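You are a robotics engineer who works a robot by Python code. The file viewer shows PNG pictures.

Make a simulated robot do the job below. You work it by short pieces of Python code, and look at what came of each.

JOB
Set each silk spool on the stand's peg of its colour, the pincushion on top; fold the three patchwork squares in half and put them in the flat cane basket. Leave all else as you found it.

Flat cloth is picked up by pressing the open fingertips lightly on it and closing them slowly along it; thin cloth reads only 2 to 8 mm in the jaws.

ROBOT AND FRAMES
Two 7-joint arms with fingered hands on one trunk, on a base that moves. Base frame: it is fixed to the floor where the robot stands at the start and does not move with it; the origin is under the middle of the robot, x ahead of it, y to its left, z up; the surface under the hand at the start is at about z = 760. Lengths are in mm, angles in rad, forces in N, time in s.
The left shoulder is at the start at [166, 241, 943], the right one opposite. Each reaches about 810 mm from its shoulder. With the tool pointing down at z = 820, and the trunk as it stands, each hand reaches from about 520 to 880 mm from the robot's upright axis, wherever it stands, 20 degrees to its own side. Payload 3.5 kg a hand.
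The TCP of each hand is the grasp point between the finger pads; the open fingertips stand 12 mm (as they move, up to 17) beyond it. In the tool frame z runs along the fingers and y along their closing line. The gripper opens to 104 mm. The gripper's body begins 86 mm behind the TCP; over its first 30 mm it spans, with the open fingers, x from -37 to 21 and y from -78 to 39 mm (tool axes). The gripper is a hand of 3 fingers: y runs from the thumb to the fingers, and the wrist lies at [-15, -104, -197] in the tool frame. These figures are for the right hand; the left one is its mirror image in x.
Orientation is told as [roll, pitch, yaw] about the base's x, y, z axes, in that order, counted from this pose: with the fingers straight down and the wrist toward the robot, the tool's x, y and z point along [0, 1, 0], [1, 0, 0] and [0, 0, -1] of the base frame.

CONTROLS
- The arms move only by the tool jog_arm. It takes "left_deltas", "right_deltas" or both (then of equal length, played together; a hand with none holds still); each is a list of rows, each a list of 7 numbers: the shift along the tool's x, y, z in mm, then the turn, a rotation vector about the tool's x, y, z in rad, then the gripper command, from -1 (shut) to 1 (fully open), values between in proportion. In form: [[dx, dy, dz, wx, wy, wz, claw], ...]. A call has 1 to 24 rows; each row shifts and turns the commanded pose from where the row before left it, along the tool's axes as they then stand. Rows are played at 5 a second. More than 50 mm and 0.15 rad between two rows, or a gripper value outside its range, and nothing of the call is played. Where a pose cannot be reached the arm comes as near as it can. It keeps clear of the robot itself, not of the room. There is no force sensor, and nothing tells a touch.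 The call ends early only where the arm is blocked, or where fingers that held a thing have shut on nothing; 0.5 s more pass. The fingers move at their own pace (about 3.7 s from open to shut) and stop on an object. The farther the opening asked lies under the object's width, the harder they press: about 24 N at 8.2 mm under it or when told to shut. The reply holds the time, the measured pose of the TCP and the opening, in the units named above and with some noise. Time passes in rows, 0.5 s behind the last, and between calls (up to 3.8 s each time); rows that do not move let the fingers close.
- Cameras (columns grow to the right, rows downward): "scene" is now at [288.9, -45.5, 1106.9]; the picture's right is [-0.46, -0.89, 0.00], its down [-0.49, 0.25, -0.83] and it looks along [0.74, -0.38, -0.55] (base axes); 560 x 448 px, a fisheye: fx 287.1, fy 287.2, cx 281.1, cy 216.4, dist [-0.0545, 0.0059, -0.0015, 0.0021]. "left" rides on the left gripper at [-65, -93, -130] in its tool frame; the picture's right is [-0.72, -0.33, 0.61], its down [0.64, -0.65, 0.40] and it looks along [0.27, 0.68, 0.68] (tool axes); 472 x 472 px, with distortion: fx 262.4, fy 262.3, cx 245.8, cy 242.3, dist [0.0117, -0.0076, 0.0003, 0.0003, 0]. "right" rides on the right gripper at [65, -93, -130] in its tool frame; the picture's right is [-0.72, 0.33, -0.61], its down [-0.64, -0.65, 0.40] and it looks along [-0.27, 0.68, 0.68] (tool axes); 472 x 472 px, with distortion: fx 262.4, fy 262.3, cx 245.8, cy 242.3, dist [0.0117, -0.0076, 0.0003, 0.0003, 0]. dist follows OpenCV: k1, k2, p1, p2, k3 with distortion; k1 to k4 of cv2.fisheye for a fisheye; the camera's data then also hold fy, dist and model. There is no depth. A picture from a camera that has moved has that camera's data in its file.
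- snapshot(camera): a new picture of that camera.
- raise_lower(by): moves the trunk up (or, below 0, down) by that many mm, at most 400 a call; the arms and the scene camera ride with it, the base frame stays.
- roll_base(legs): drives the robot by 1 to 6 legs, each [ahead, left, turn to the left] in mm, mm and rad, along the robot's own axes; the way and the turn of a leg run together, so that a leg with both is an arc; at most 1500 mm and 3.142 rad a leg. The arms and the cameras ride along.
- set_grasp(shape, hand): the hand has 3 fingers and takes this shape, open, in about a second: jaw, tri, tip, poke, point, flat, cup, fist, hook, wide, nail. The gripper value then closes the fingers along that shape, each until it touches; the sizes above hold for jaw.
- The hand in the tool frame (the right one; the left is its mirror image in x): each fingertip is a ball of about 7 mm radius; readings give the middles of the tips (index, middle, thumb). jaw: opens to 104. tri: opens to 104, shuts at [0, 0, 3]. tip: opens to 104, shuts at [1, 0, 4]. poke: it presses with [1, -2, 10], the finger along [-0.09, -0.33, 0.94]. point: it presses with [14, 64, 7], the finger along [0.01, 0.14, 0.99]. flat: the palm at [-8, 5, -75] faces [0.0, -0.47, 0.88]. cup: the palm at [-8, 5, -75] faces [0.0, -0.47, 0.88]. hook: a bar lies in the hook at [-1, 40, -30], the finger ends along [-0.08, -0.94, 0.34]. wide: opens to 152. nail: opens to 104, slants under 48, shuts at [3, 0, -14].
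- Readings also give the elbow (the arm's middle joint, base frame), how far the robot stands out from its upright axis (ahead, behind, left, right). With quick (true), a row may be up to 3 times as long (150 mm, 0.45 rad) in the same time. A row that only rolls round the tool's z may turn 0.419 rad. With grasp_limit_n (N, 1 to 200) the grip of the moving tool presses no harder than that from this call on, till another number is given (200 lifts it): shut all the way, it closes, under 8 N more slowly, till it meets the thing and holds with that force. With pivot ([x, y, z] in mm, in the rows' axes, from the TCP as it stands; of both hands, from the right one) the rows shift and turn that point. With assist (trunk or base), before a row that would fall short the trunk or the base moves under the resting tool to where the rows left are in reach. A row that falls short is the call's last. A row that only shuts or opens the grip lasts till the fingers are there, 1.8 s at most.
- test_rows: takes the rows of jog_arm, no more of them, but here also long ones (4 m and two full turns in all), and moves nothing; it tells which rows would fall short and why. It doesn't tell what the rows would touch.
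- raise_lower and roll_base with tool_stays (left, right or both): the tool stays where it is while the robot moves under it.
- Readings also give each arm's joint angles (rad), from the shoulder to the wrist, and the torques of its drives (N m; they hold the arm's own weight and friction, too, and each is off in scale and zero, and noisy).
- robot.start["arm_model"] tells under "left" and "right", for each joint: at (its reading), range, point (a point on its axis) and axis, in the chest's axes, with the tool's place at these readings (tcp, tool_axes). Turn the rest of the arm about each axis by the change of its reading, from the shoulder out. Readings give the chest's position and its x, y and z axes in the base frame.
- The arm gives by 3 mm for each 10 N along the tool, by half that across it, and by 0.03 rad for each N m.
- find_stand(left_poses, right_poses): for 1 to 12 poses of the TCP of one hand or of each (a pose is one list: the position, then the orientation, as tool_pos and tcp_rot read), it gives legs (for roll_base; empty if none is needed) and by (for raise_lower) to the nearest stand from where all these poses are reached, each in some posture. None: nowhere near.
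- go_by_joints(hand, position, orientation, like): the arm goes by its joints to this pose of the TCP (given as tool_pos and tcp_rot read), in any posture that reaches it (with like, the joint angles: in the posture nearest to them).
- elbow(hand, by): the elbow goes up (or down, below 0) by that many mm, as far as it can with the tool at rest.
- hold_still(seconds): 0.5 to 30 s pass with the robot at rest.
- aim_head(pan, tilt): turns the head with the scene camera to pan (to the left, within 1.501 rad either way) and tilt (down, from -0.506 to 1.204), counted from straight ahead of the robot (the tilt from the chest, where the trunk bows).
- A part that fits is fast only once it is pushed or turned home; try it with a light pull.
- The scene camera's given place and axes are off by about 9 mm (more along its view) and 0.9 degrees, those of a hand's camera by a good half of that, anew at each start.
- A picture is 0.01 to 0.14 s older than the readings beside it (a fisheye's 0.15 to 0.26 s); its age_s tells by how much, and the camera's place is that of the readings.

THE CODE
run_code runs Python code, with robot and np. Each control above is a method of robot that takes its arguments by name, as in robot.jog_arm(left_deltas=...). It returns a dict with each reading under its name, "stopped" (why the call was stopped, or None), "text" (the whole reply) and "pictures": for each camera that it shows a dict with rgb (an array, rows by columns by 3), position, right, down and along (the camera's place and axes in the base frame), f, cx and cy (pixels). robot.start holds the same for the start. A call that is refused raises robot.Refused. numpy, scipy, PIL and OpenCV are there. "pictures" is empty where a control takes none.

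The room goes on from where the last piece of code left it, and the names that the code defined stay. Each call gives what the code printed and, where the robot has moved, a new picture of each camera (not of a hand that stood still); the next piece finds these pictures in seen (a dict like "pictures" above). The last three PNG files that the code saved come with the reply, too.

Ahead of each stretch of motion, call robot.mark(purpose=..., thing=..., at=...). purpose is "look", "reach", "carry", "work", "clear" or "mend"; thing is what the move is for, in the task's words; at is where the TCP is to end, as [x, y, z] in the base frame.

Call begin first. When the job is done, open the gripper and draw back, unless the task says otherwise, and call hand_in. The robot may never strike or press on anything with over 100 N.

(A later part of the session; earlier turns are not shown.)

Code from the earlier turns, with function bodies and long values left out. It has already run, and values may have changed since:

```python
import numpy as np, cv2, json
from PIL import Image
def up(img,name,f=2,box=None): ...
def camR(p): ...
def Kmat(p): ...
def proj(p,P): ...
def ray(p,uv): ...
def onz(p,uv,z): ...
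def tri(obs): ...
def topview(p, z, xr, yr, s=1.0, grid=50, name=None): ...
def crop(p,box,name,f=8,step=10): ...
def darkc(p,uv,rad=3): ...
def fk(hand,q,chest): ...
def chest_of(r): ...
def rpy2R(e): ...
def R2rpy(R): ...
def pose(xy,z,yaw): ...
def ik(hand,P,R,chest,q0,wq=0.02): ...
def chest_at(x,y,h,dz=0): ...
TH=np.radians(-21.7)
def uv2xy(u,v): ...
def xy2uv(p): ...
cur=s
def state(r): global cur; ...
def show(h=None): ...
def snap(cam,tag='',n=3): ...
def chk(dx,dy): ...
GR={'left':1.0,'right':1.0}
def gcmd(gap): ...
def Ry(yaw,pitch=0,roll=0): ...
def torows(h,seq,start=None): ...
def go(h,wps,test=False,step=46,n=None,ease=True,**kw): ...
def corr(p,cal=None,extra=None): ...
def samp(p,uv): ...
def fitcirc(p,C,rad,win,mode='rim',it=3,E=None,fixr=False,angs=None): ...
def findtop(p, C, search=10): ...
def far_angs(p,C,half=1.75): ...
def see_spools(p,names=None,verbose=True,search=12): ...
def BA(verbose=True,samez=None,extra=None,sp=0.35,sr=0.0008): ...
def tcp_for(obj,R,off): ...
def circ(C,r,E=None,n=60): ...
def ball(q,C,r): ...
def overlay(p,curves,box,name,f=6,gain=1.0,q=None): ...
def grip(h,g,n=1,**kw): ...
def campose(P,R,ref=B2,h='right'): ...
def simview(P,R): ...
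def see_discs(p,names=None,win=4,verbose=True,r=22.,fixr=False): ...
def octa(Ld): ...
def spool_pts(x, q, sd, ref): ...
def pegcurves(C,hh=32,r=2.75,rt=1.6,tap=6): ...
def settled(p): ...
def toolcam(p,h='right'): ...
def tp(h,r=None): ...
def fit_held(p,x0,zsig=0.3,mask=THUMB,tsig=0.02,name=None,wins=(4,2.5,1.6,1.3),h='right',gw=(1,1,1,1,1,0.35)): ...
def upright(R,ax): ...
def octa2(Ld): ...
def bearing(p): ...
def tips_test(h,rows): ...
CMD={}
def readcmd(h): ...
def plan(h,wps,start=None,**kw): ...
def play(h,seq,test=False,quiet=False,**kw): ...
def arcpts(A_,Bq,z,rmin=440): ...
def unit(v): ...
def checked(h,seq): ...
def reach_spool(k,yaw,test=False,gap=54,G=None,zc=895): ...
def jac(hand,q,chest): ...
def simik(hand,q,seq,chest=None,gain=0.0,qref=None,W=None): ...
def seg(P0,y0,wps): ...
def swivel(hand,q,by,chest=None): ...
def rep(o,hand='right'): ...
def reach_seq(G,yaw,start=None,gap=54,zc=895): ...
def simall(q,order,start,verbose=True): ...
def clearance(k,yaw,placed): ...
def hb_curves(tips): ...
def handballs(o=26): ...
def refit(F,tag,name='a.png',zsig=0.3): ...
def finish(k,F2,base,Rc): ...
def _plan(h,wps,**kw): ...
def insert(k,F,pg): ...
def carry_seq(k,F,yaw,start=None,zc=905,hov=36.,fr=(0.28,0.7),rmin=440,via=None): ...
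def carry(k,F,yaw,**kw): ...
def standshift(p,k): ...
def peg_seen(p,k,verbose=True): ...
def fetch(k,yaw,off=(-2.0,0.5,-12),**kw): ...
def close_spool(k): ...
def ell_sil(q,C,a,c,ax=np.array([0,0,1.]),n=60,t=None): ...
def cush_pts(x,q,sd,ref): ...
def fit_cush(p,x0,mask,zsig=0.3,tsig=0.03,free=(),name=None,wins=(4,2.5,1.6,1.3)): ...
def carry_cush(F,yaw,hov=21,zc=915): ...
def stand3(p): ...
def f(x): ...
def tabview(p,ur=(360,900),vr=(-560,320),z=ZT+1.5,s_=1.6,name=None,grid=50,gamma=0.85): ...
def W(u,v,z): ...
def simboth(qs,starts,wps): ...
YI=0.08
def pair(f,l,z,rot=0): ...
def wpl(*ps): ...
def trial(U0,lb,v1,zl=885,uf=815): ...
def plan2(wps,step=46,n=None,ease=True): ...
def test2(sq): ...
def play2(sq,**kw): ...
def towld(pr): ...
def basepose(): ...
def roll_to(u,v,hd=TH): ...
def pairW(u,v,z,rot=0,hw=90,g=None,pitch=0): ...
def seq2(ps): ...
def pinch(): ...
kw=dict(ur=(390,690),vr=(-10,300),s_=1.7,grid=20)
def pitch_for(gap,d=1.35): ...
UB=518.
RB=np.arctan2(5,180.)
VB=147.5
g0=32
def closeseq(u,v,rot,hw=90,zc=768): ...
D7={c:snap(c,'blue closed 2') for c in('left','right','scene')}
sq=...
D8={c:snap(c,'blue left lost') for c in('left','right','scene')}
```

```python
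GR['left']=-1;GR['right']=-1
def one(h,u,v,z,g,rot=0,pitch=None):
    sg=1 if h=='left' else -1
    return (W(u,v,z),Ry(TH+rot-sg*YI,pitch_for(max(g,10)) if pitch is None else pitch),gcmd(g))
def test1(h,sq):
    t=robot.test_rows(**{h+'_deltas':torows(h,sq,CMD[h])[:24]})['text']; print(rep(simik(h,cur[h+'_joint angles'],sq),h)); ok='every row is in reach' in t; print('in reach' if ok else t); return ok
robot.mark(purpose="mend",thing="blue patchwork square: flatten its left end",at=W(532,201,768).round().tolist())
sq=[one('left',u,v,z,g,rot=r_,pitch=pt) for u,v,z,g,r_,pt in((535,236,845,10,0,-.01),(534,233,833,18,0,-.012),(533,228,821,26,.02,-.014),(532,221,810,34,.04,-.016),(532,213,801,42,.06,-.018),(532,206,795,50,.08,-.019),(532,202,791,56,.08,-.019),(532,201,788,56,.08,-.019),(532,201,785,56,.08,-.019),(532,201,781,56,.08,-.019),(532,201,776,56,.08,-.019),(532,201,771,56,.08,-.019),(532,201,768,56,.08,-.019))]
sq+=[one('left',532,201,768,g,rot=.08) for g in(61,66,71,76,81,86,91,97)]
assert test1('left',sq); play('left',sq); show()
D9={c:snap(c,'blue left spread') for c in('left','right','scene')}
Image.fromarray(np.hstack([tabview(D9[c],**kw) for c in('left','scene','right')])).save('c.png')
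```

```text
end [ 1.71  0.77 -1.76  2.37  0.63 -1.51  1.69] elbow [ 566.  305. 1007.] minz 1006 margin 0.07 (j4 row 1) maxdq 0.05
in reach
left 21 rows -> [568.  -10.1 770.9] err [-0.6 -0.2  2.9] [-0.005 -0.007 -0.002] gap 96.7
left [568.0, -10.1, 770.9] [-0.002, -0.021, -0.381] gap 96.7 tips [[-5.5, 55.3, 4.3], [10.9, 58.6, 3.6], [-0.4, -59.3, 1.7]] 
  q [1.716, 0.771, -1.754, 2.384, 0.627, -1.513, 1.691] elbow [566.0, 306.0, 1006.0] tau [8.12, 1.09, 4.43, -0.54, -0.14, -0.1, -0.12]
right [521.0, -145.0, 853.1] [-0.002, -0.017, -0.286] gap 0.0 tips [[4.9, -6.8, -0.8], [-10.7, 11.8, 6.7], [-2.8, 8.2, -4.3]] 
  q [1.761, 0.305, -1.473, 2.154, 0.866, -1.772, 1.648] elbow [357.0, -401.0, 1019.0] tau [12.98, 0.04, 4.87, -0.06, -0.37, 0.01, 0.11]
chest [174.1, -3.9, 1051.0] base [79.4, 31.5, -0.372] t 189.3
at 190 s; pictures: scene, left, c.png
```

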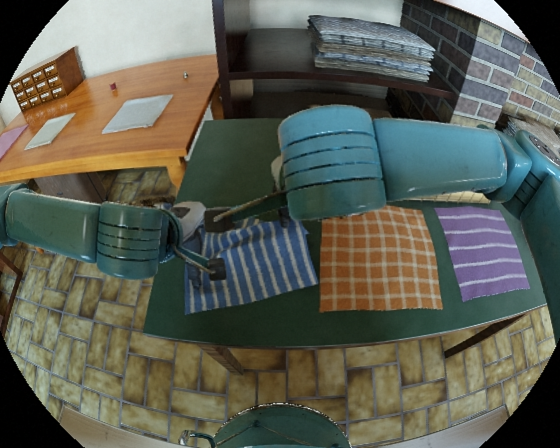

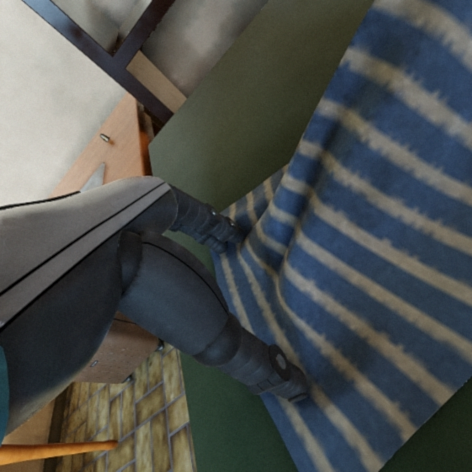

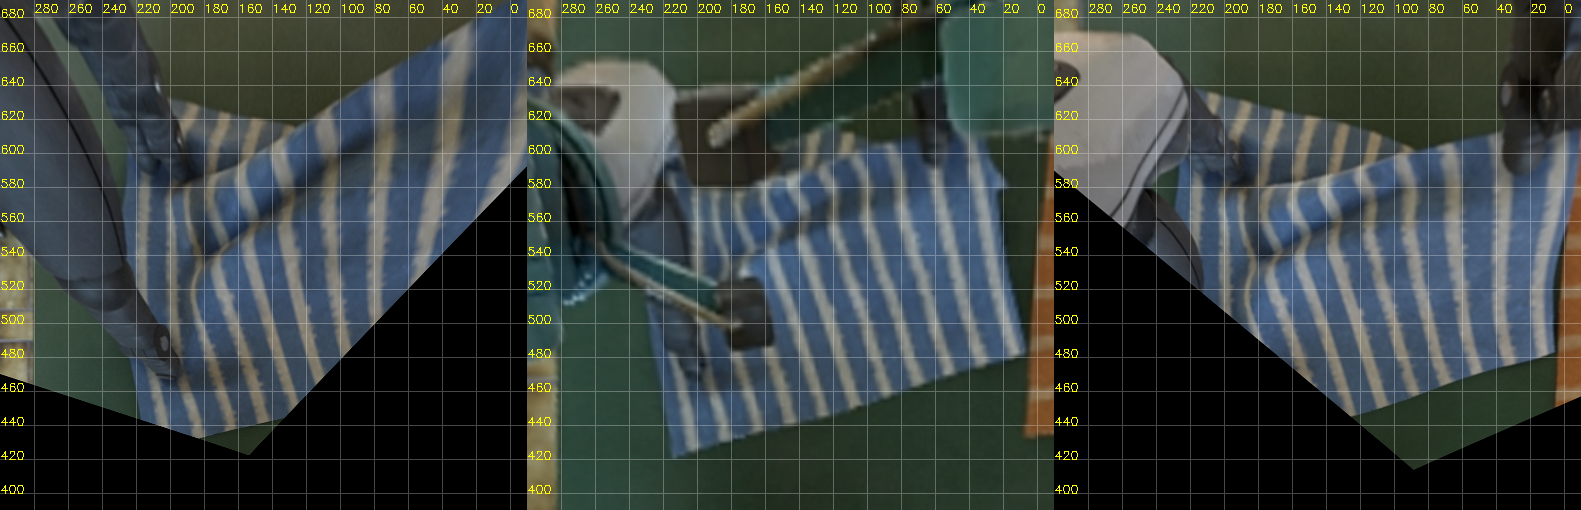

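```python
g0=38
sq=[one('left',532,201,778,97,.08)]+[one('left',532-3*t,201-1*t,782,97+(g0-97)*t,.08) for t in np.linspace(0.1,1,10)]+[one('left',529,200,z,g0,.08) for z in(778,773,770,768)]
sq+=[one('left',529,200,z,g,.08) for g,z in((33,768),(28,768),(23,768),(18,768),(13,768.5),(8,769.5))]
assert test1('left',sq); play('left',sq); show('left')
play('left',[one('left',529,200,770.5,0,.08)]*3,grasp_limit_n=6); show()
D10={c:snap(c,'blue left pinch') for c in('left','right','scene')}
Image.fromarray(np.hstack([tabview(D10[c],**kw) for c in('left','scene','right')])).save('c.png')
overlay(D10['left'],[],(170,190,370,390),'a.png',5,1.5);
```

```text
end [ 1.7   0.77 -1.77  2.41  0.57 -1.54  1.72] elbow [ 565.  304. 1003.] minz 1002 margin 0.11 (j4 row 10) maxdq 0.02
in reach
left 21 rows -> [565.6 -10.4 770.9] err [ 0.1 -0.6  1.4] [-0.006 -0.002 -0.002] gap 9.5
left [565.6, -10.4, 770.9] [-0.005, -0.054, -0.38] gap 9.5 tips [[-5.7, 10.3, 3.0], [11.3, 8.2, 2.3], [-2.0, -2.8, 0.9]] 
  q [1.712, 0.768, -1.777, 2.41, 0.572, -1.531, 1.723] elbow [566.0, 305.0, 1005.0] tau [7.66, -0.2, 4.53, 0.85, 0.0, 0.0, -0.12]
chest [174.6, -4.0, 1050.8] base [79.5, 31.5, -0.372] t 195.3
left 3 rows -> [565.3  -9.5 771.3] err [-0.2  0.3  0.8] [-0.004 -0.    -0.001] gap 6.0
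left [565.3, -9.5, 771.3] [-0.004, -0.052, -0.38] gap 6.0 tips [[-5.4, 9.1, 2.7], [10.8, 7.7, 2.8], [0.4, -5.4, 1.1]] 
  q [1.714, 0.771, -1.775, 2.414, 0.574, -1.532, 1.723] elbow [566.0, 306.0, 1005.0] tau [8.06, -0.2, 4.91, 0.94, -0.05, 0.0, -0.11]
right [521.4, -145.1, 852.9] [-0.002, -0.017, -0.286] gap 0.0 tips [[4.9, -6.8, -0.8], [-10.7, 11.8, 6.7], [-2.8, 8.2, -4.3]] 
  q [1.761, 0.305, -1.473, 2.154, 0.866, -1.772, 1.648] elbow [357.0, -401.0, 1019.0] tau [13.12, -0.04, 4.89, -0.09, -0.37, 0.01, 0.09]
chest [174.6, -4.0, 1050.8] base [79.5, 31.5, -0.372] t 196.2
at 196 s; pictures: scene, left, c.png, a.png
```

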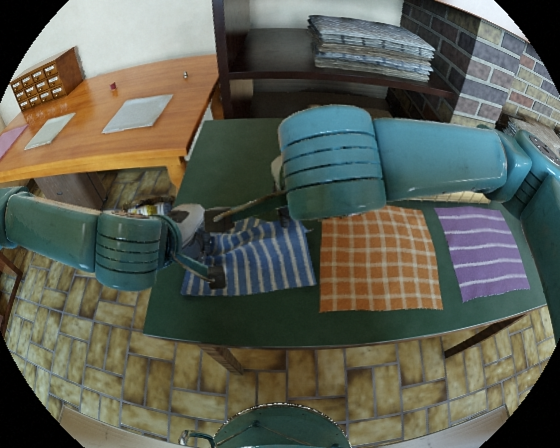

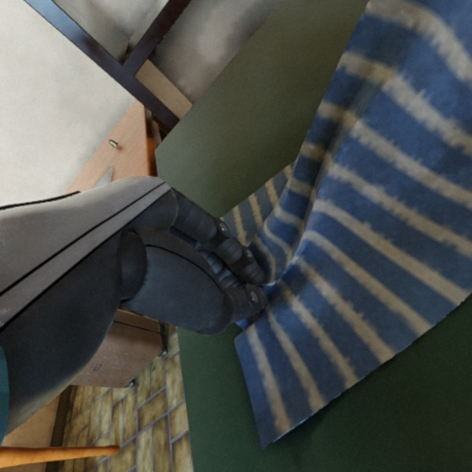

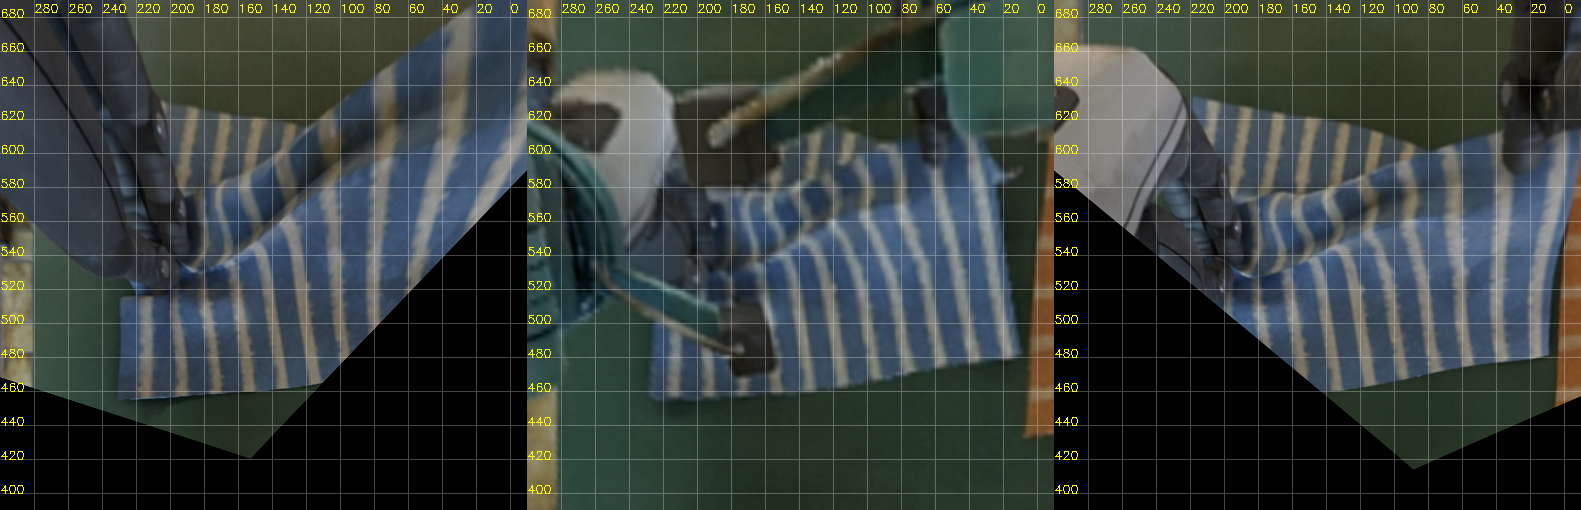

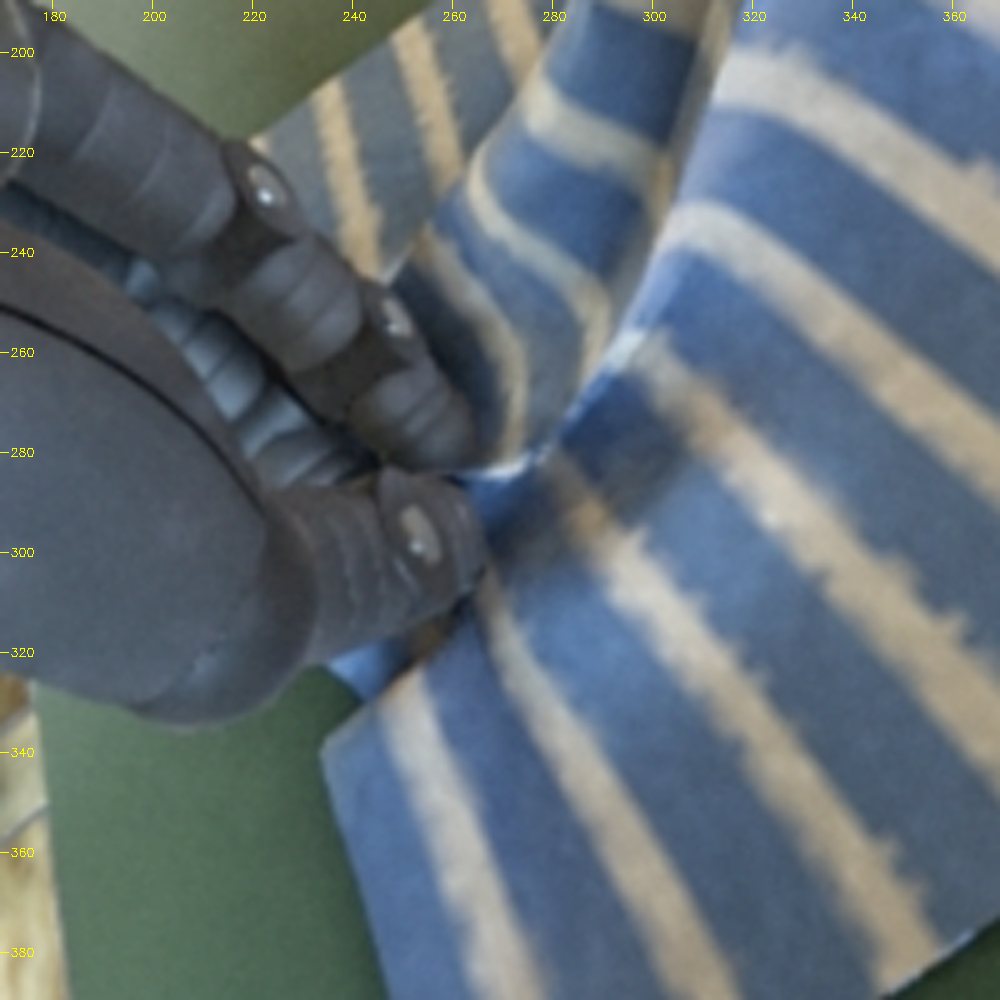

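```python
robot.mark(purpose="work",thing="fold the blue patchwork square",at=W(550,58,888).round().tolist())
Pr,Rr=CMD['right']; ur,vr=xy2uv(Pr)
L=[one('left',u,v,z,0,rot=r_,pitch=pt) for u,v,z,r_,pt in((529,200,777,.08,-.05),(530,203,790,.06,-.045),(532,208,808,.03,-.035),(535,213,828,0,-.025),(539,215,848,0,-.015),(545,216,868,0,-.01),(550,216,883,0,-.01),(552,216,888,0,-.01))]
Rs=[(W(u,vr,z),Rr,-1) for u,z in((ur,853),(ur,853),(ur,853),(ur,854),(ur+2,860),(545,872),(550,884),(552,888))]
sq={'left':L,'right':Rs}
assert test2(sq); play2(sq); show()
D11={c:snap(c,'blue hanging') for c in('left','right','scene')}
up(D11['scene']['rgb'],'a.png',5,box=(130,120,370,310))
Image.fromarray(np.hstack([overlay(D11['left'],[],(172,0,472,472),None,2,1.4),overlay(D11['right'],[],(0,0,330,472),None,2,1.4)])).save('b.png')
```

```text
left 8 end [ 2.    0.87 -1.56  2.36  1.07 -1.48  1.43] elbow [ 557.  332. 1075.] minz 1008 margin 0.08 (j4 row 2) maxdq 0.09
  right 8 end [ 1.82  0.31 -1.4   2.1   0.95 -1.78  1.58] elbow [ 358. -402. 1039.] minz 1019 margin 0.23 (j6 row 6) maxdq 0.03
in reach
left 8 rows -> uvz [551.6 215.7 888.7] err [-0.4 -0.1  0.7] [-0.003  0.001  0.004] gap 5.7 elbow z 1073.0 tau [9.21, -0.94, 6.26, -0.88, -0.6, 0.1, -0.05]
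right 8 rows -> uvz [552.1  58.  888. ] err [0.4 0.8 0. ] [-0.001 -0.002  0.001] gap 0.0 elbow z 1038.0 tau [13.82, -0.59, 5.15, -0.69, -0.32, 0.01, 0.03]
left [592.3, -3.5, 888.7] [-0.003, -0.01, -0.455] gap 5.7 tips [[-5.7, 8.4, 2.3], [10.8, 7.7, 2.8], [0.4, -5.4, 1.1]] 
  q [1.981, 0.867, -1.545, 2.356, 1.065, -1.492, 1.426] elbow [557.0, 332.0, 1073.0] tau [9.21, -0.94, 6.26, -0.88, -0.6, 0.1, -0.05]
right [534.4, -150.2, 888.0] [-0.002, -0.017, -0.286] gap 0.0 tips [[4.9, -6.5, -1.7], [-12.9, 10.8, 6.5], [-4.0, 7.9, -4.2]] 
  q [1.815, 0.304, -1.398, 2.1, 0.942, -1.784, 1.58] elbow [358.0, -401.0, 1038.0] tau [13.82, -0.59, 5.15, -0.69, -0.32, 0.01, 0.03]
chest [174.5, -3.9, 1051.4] base [79.5, 31.5, -0.372] t 198.3
at 199 s; pictures: scene, right, left, a.png, b.png
```

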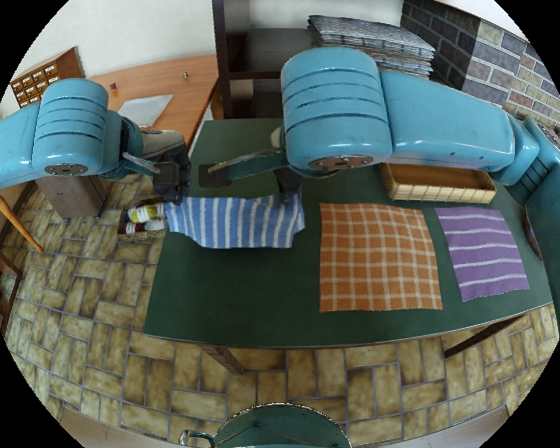

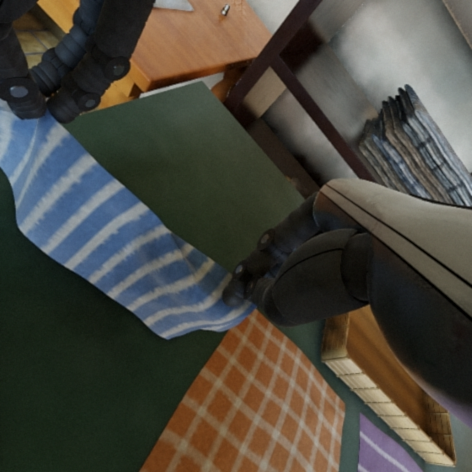

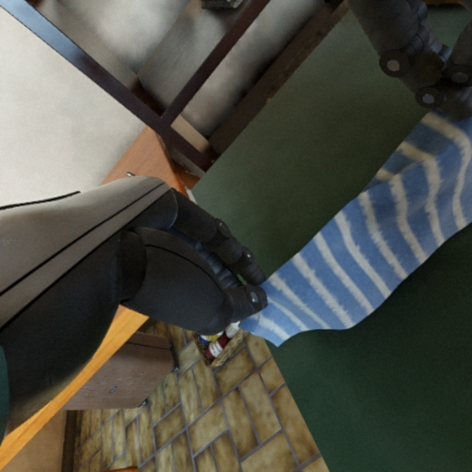

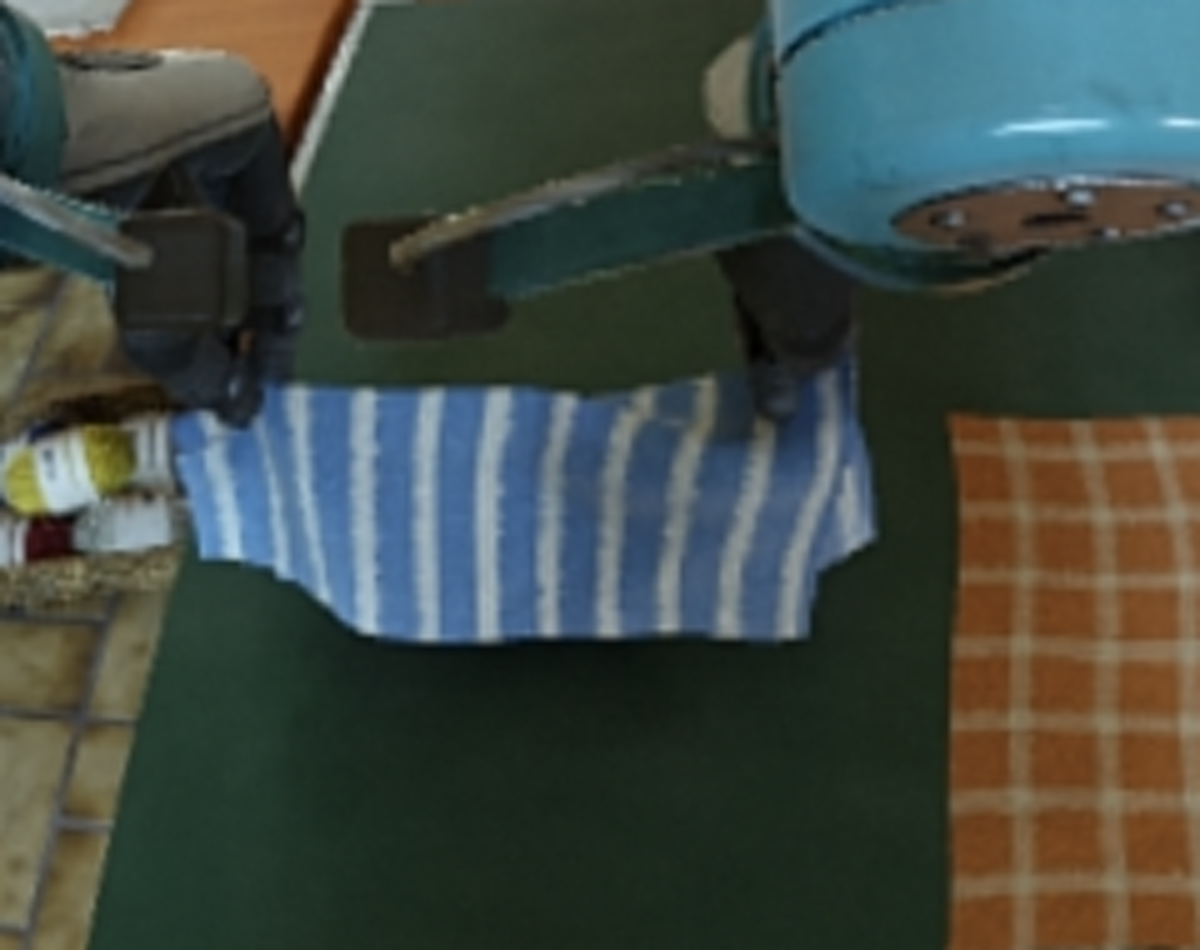

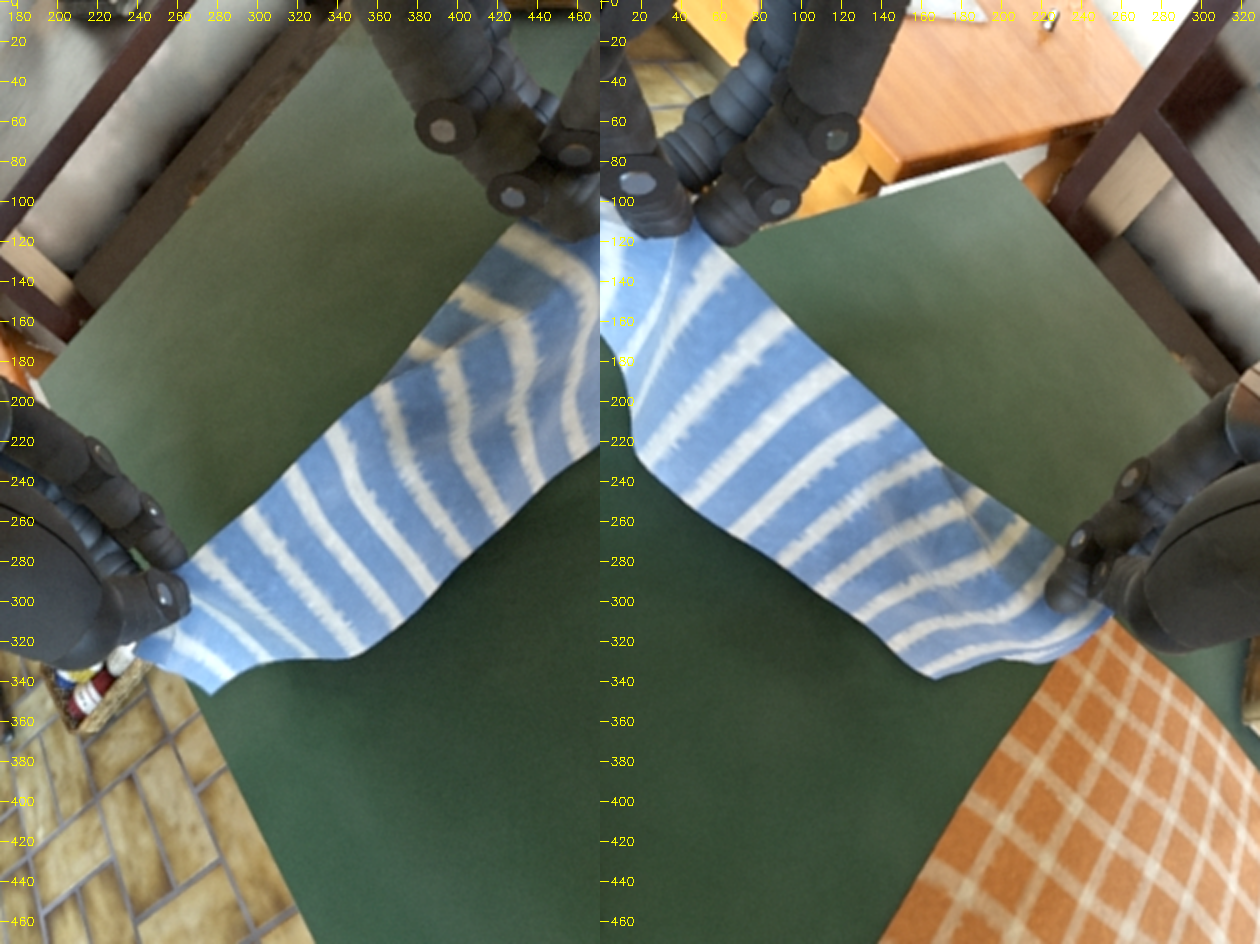

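```python
def uvz(X): return np.r_[xy2uv(X),X[2]].round(1)
qL,qR,qS=[corr(D11[c]) for c in('left','right','scene')]
for nm,l,r_,s_ in[('s4',(351,327),(20,229),(203.5,247)),('s5',(372,316),(44,251),(215.5,248)),('s6',(389,295),(67,268),(227.7,248)),('s8',(424,262),(108,296),(252,247))]:
    X,e=tri([(qL,l),(qR,r_),(qS,s_)]); print(nm,uvz(X),np.round(e,1))
X,e=tri([(qR,(167,339)),(qS,(291.5,247.5))]); print('right corner',uvz(X),np.round(e,1))
X,e=tri([(qL,(277,346)),(qS,(170,231.5))]); print('left corner',uvz(X),np.round(e,1))
```

```text
s4 [530.7 193.1 787.1] [0.8 1.7 1.1]
s5 [530.1 173.1 783.9] [1.5 0.9 0.8]
s6 [533.6 152.9 781. ] [0.8 0.6 0.3]
s8 [539.  114.5 776.2] [0.3 1.2 0.9]
right corner [547.2  48.4 764.2] [0.3 0.3]
left corner [559.7 260.3 785.9] [0.2 0.2]
at 199 s; pictures: none, as the robot has not moved
```

```python
robot.mark(purpose="carry",thing="folded blue square to the cane basket",at=W(812,-385,779).round().tolist())
sq={h:[(CMD[h][0]+W(4,0,7),CMD[h][1],-1),(CMD[h][0]+W(10,0,15),CMD[h][1],-1)] for h in CMD}
assert test2(sq); play2(sq)
roll_to(61,-240); show()
D12={c:snap(c,'blue at basket') for c in('left','right','scene')}
up(D12['scene']['rgb'],'a.png',4,box=(130,80,450,330))
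kb=dict(ur=(620,900),vr=(-490,-110),s_=1.4,grid=20)
Image.fromarray(np.vstack([np.hstack([tabview(D12[c],z=z,**kb) for c in('left','scene','right')]) for z in(762,802)])).save('b.png')
```

```text
right 2 end [ 1.84  0.31 -1.37  2.06  0.98 -1.78  1.54] elbow [ 358. -402. 1046.] minz 1041 margin 0.22 (j6 row 0) maxdq 0.02
  left 2 end [ 2.01  0.86 -1.52  2.31  1.11 -1.49  1.38] elbow [ 558.  329. 1080.] minz 1076 margin 0.18 (j4 row 0) maxdq 0.03
in reach
right 2 rows -> uvz [562.4  58.4 902.9] err [ 0.8  1.  -0.1] [-0.001 -0.002  0.003] gap 0.0 elbow z 1046.0 tau [12.92, 0.54, 4.73, -0.67, -0.43, 0.19, 0.14]
left 2 rows -> uvz [561.3 216.1 903.2] err [-0.6  0.4  0.2] [-0.002  0.001  0.004] gap 5.7 elbow z 1084.0 tau [8.92, -0.2, 6.36, -1.05, -0.43, 0.16, -0.03]
leg [-8.17000e-01 -3.00222e+02 -7.00000e-03] base uv [  60.6 -247. ] hd err -0.0045
cmd left [ 487.  -298.2  902.4] [-0.0025 -0.0097 -0.4679] meas-cmd [-0.   0.   0.4] [-0.0001 -0.0014 -0.0001]
cmd right [ 427.6 -444.4  902.5] [-0.0024 -0.0179 -0.2977] meas-cmd [ 0.1 -0.4  0.1] [ 0.0007  0.0007 -0.0003]
left [487.0, -298.2, 902.8] [-0.002, -0.011, -0.468] gap 5.7 tips [[-5.7, 8.4, 2.3], [10.8, 7.7, 2.8], [0.4, -5.4, 1.1]] 
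  q [2.028, 0.859, -1.552, 2.313, 1.112, -1.477, 1.395] elbow [446.0, 39.0, 1084.0] tau [9.17, -0.53, 6.39, -1.08, -0.5, 0.12, -0.06]
right [427.7, -444.8, 902.6] [-0.002, -0.017, -0.298] gap 0.0 tips [[4.9, -6.3, -0.9], [-12.6, 11.1, 5.9], [-4.7, 9.0, -4.4]] 
  q [1.836, 0.302, -1.37, 2.058, 0.969, -1.778, 1.538] elbow [239.0, -690.0, 1046.0] tau [13.86, 0.17, 5.04, -0.59, -0.39, 0.12, 0.08]
chest [60.2, -290.3, 1051.9] base [-36.3, -252.0, -0.386] t 202.7
at 203 s; pictures: scene, right, left, a.png, b.png
```

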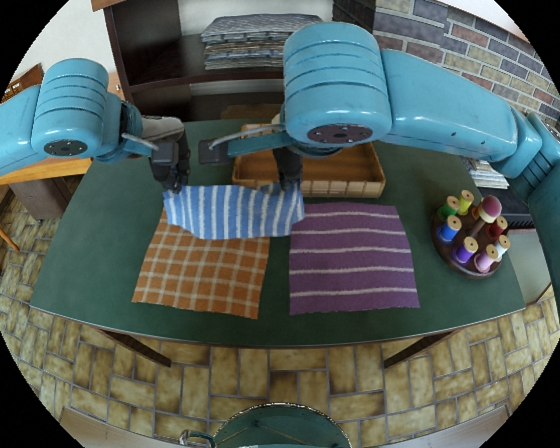

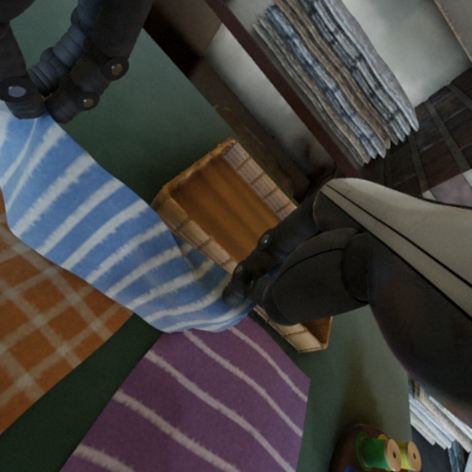

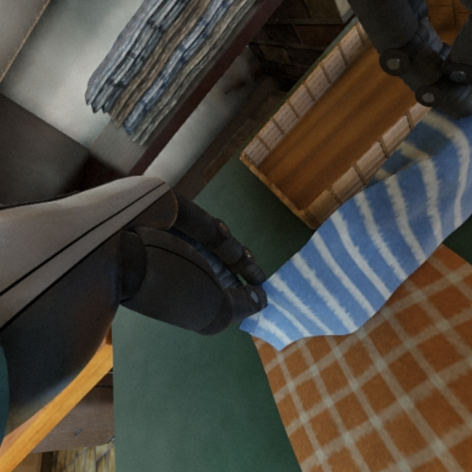

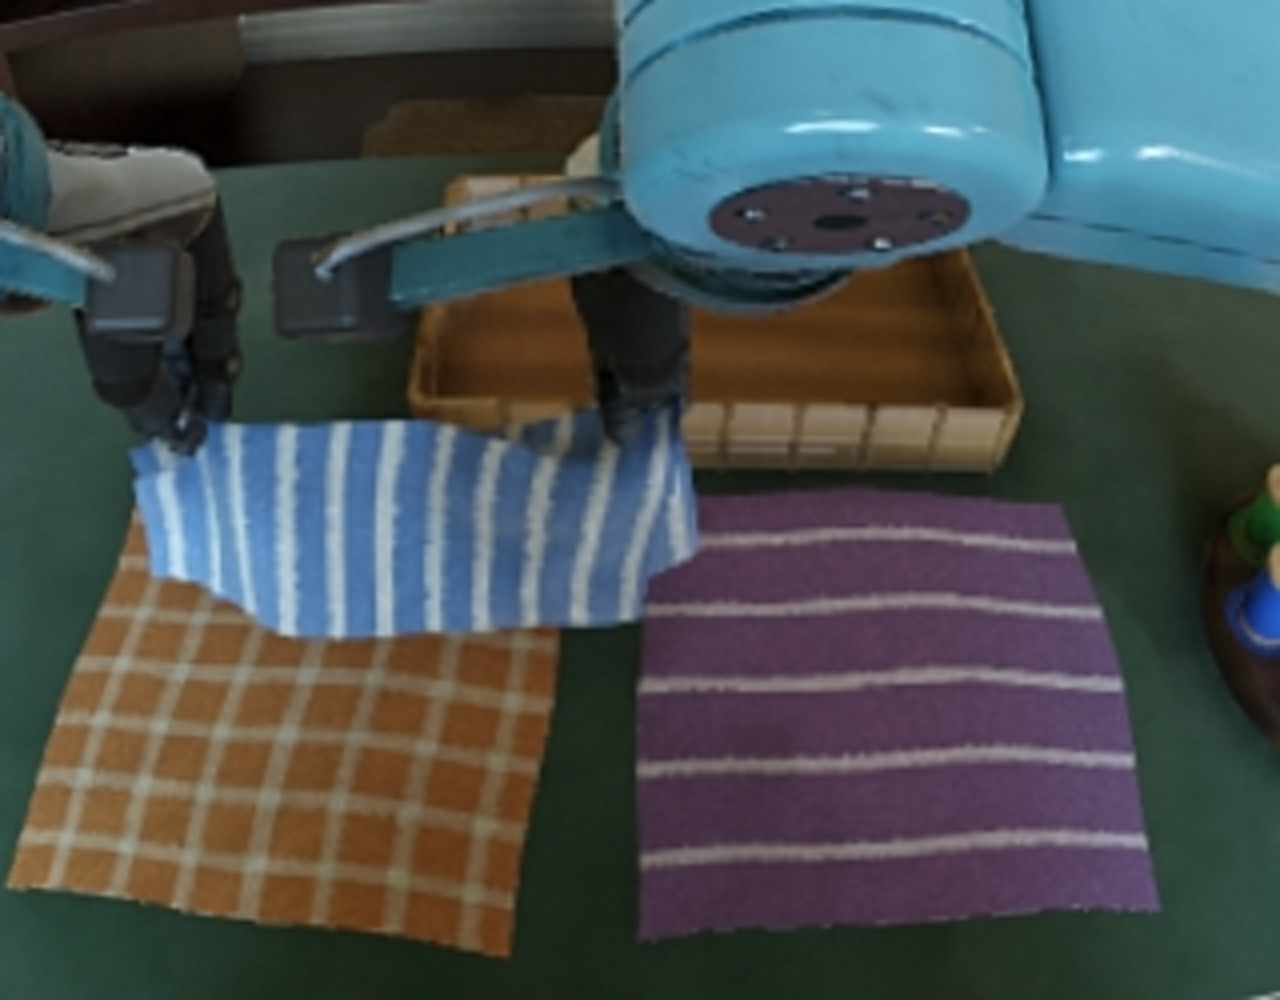

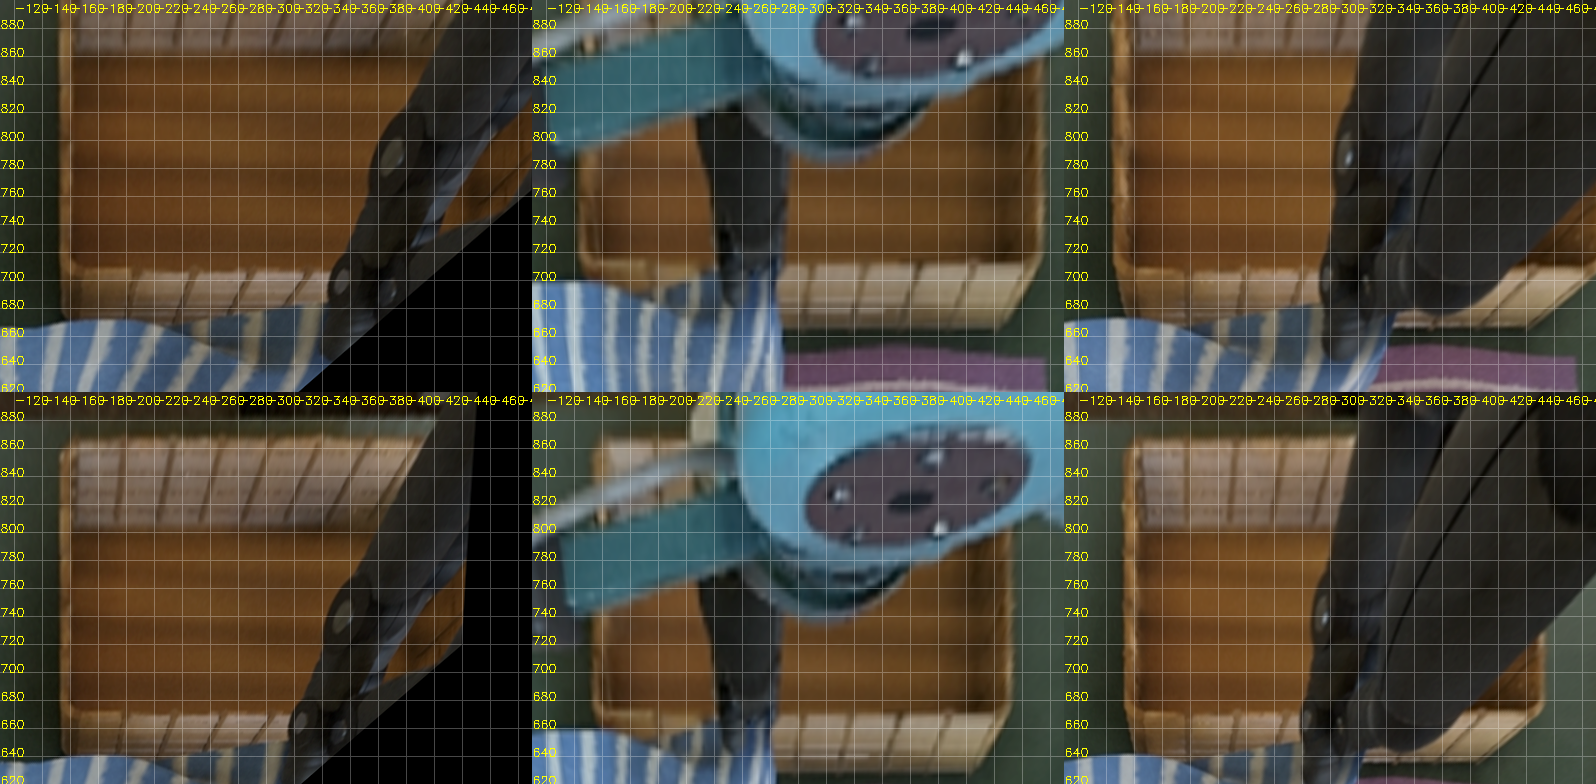

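```python
def laypath(vm,hw,uf=812,zf=779,pre=()):
    pts=list(pre)+[(618,vm,903),(660,vm,900),(700,vm,884),(735,vm,856),(765,vm,822),(788,vm,zf+14),(uf,vm,zf)]
    return {h:[pairW(u,v,z,hw=hw,g=-1,pitch=-0.01)[h] for u,v,z in pts] for h in('left','right')}
sq=plan2(laypath(-308,79,pre=[(585,-270,903)]),step=28)
assert test2(sq); print([uvz(x[0]).round().tolist() for x in sq['right']])
play2(sq); show()
D13={c:snap(c,'blue laid') for c in('left','right','scene')}
up(D13['scene']['rgb'],'a.png',5,box=(180,80,420,240))
kb=dict(ur=(620,900),vr=(-490,-110),s_=1.4,grid=20)
Image.fromarray(np.hstack([tabview(D13[c],z=766,**kb) for c in('left','scene','right')])).save('b.png')
```

```text
left 16 end [ 1.74 -0.02 -1.63  0.7   1.07 -0.95  0.83] elbow [ 432. -218. 1011.] minz 1010 margin 0.22 (j4 row 0) maxdq 0.18
  right 16 end [ 1.64  0.32 -1.4   1.    0.94 -1.01  0.7 ] elbow [ 230. -693.  988.] minz 987 margin 0.24 (j6 row 0) maxdq 0.14
in reach
[[562.0, -269.0, 903.0], [567.0, -296.0, 903.0], [574.0, -321.0, 903.0], [584.0, -346.0, 903.0], [597.0, -368.0, 903.0], [616.0, -386.0, 903.0], [643.0, -388.0, 902.0], [669.0, -387.0, 898.0], [693.0, -387.0, 888.0], [715.0, -387.0, 874.0], [735.0, -387.0, 856.0], [753.0, -387.0, 836.0], [770.0, -387.0, 816.0], [786.0, -387.0, 795.0], [804.0, -387.0, 783.0], [812.0, -387.0, 779.0]]
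left 16 rows -> uvz [ 811.3 -229.6  779.4] err [-0.9 -0.3  0.4] [-0.001  0.004 -0.   ] gap 5.7 elbow z 1008.0 tau [15.24, -0.12, 4.36, 0.29, -0.31, 0.48, -0.04]
right 16 rows -> uvz [ 812.1 -387.6  779.5] err [-0.2 -0.6  0.5] [ 0.    -0.     0.001] gap 0.0 elbow z 986.0 tau [17.03, 0.78, 3.98, 1.26, -0.13, 0.67, 0.15]
left [668.9, -513.3, 779.4] [-0.003, -0.007, -0.459] gap 5.7 tips [[-5.7, 8.4, 2.3], [10.8, 7.7, 2.8], [0.4, -5.4, 1.1]] 
  q [1.73, -0.016, -1.592, 0.703, 1.042, -0.965, 0.819] elbow [432.0, -217.0, 1008.0] tau [15.24, -0.12, 4.36, 0.29, -0.31, 0.48, -0.04]
right [611.2, -660.4, 779.5] [0.0, -0.01, -0.298] gap 0.0 tips [[4.9, -6.3, -0.9], [-13.8, 11.1, 7.1], [-4.7, 9.0, -4.4]] 
  q [1.634, 0.323, -1.379, 1.004, 0.927, -1.019, 0.693] elbow [230.0, -693.0, 986.0] tau [17.03, 0.78, 3.98, 1.26, -0.13, 0.67, 0.15]
chest [59.8, -290.5, 1052.3] base [-36.5, -252.5, -0.386] t 206.6
at 207 s; pictures: scene, right, left, a.png, b.png
```

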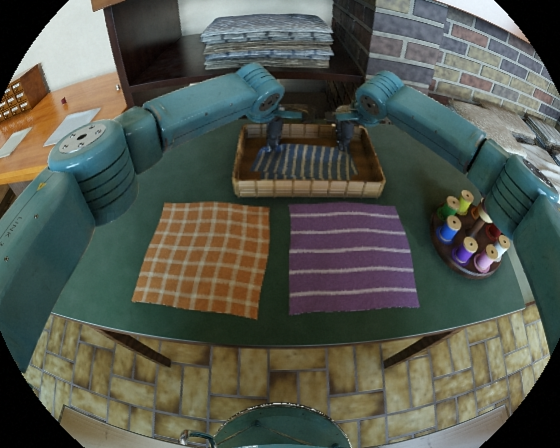

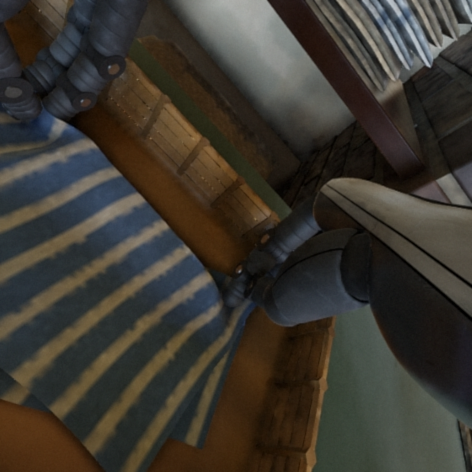

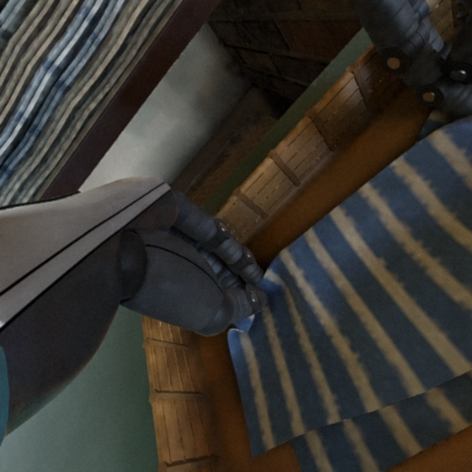

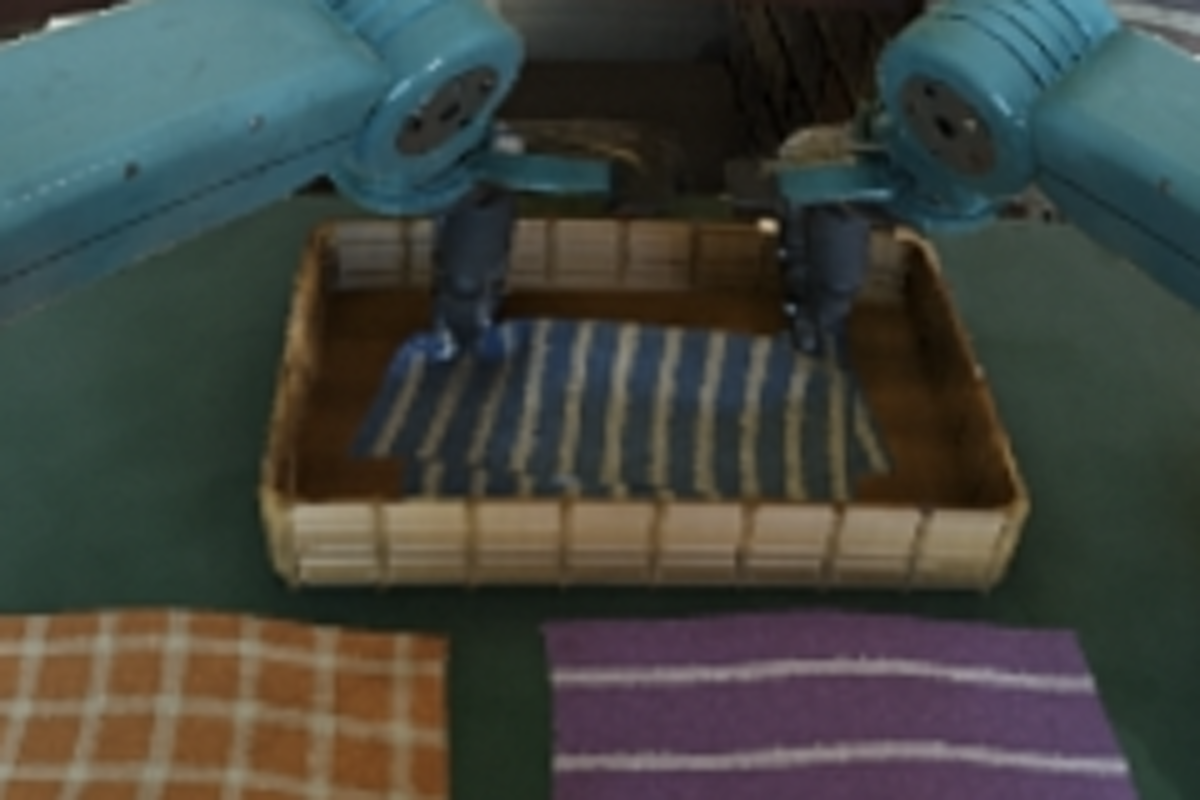

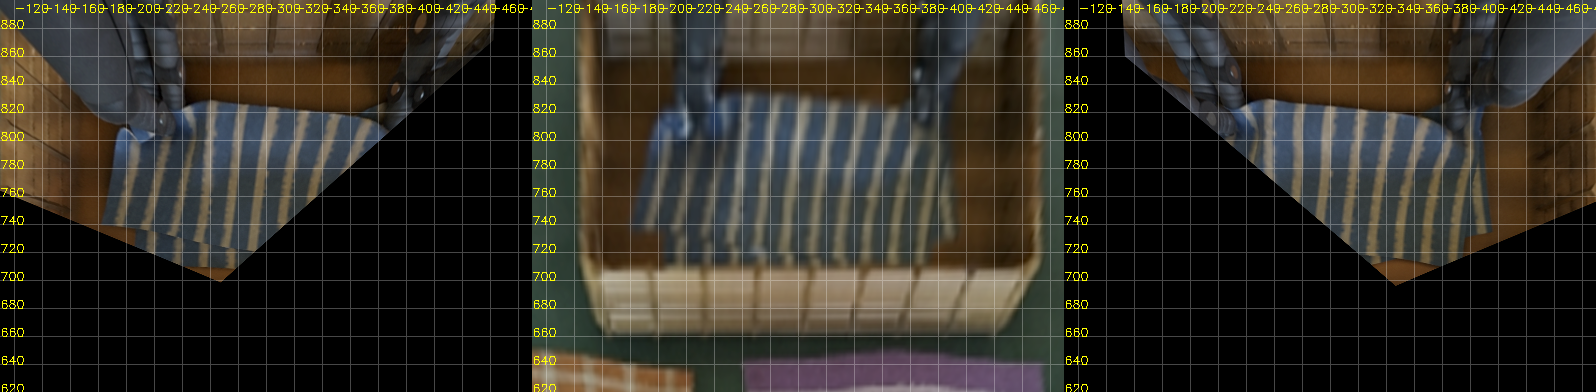

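```python
robot.mark(purpose="clear",thing="folded blue square",at=W(795,-387,830).round().tolist())
sq=seq2([pairW(812,-308,778,hw=79,g=gcmd(g),pitch=-0.01) for g in(8,14,20,26,26)]+[pairW(u,-308,z,hw=79,g=gcmd(26),pitch=-0.01) for u,z in((812,786),(810,802),(803,818),(798,824))])
play2(sq); show()
D14={c:snap(c,'blue released',n=5) for c in('left','right','scene')}
up(D14['scene']['rgb'],'a.png',7,box=(220,110,400,210))
kb=dict(ur=(660,880),vr=(-460,-150),s_=2.4,grid=20,gamma=0.7)
Image.fromarray(np.vstack([np.hstack([tabview(D14[c],z=766,**kb) for c in('left','right')]),np.hstack([tabview(D14['scene'],z=766,**kb)]*2)])).save('b.png')
```

```text
left 9 rows -> uvz [ 797.9 -229.1  824.3] err [-0.2 -0.1  0.3] [-0.002 -0.    -0.   ] gap 25.3 elbow z 1035.0 tau [15.2, -0.37, 5.74, -0.57, -0.22, 0.33, -0.1]
right 9 rows -> uvz [ 797.8 -387.7  824. ] err [-0.5 -0.6  0. ] [-0.002 -0.001  0.001] gap 26.5 elbow z 1004.0 tau [18.25, 0.36, 4.86, 0.6, -0.08, 0.57, 0.03]
left [656.6, -507.9, 824.3] [-0.002, -0.011, -0.459] gap 25.3 tips [[-5.9, 19.7, 4.4], [10.0, 19.8, 3.5], [-0.9, -21.0, 3.2]] 
  q [1.822, 0.066, -1.611, 0.899, 1.07, -1.063, 0.904] elbow [445.0, -196.0, 1035.0] tau [15.2, -0.37, 5.74, -0.57, -0.22, 0.33, -0.1]
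right [597.9, -655.2, 824.0] [-0.002, -0.012, -0.298] gap 26.5 tips [[5.4, 20.3, 4.4], [-10.3, 20.3, 3.7], [-0.2, -21.0, 2.6]] 
  q [1.686, 0.386, -1.349, 1.152, 0.935, -1.136, 0.735] elbow [221.0, -709.0, 1004.0] tau [18.25, 0.36, 4.86, 0.6, -0.08, 0.57, 0.03]
chest [59.7, -290.5, 1052.6] base [-36.5, -252.5, -0.386] t 209.9
at 210 s; pictures: scene, right, left, a.png, b.png
```

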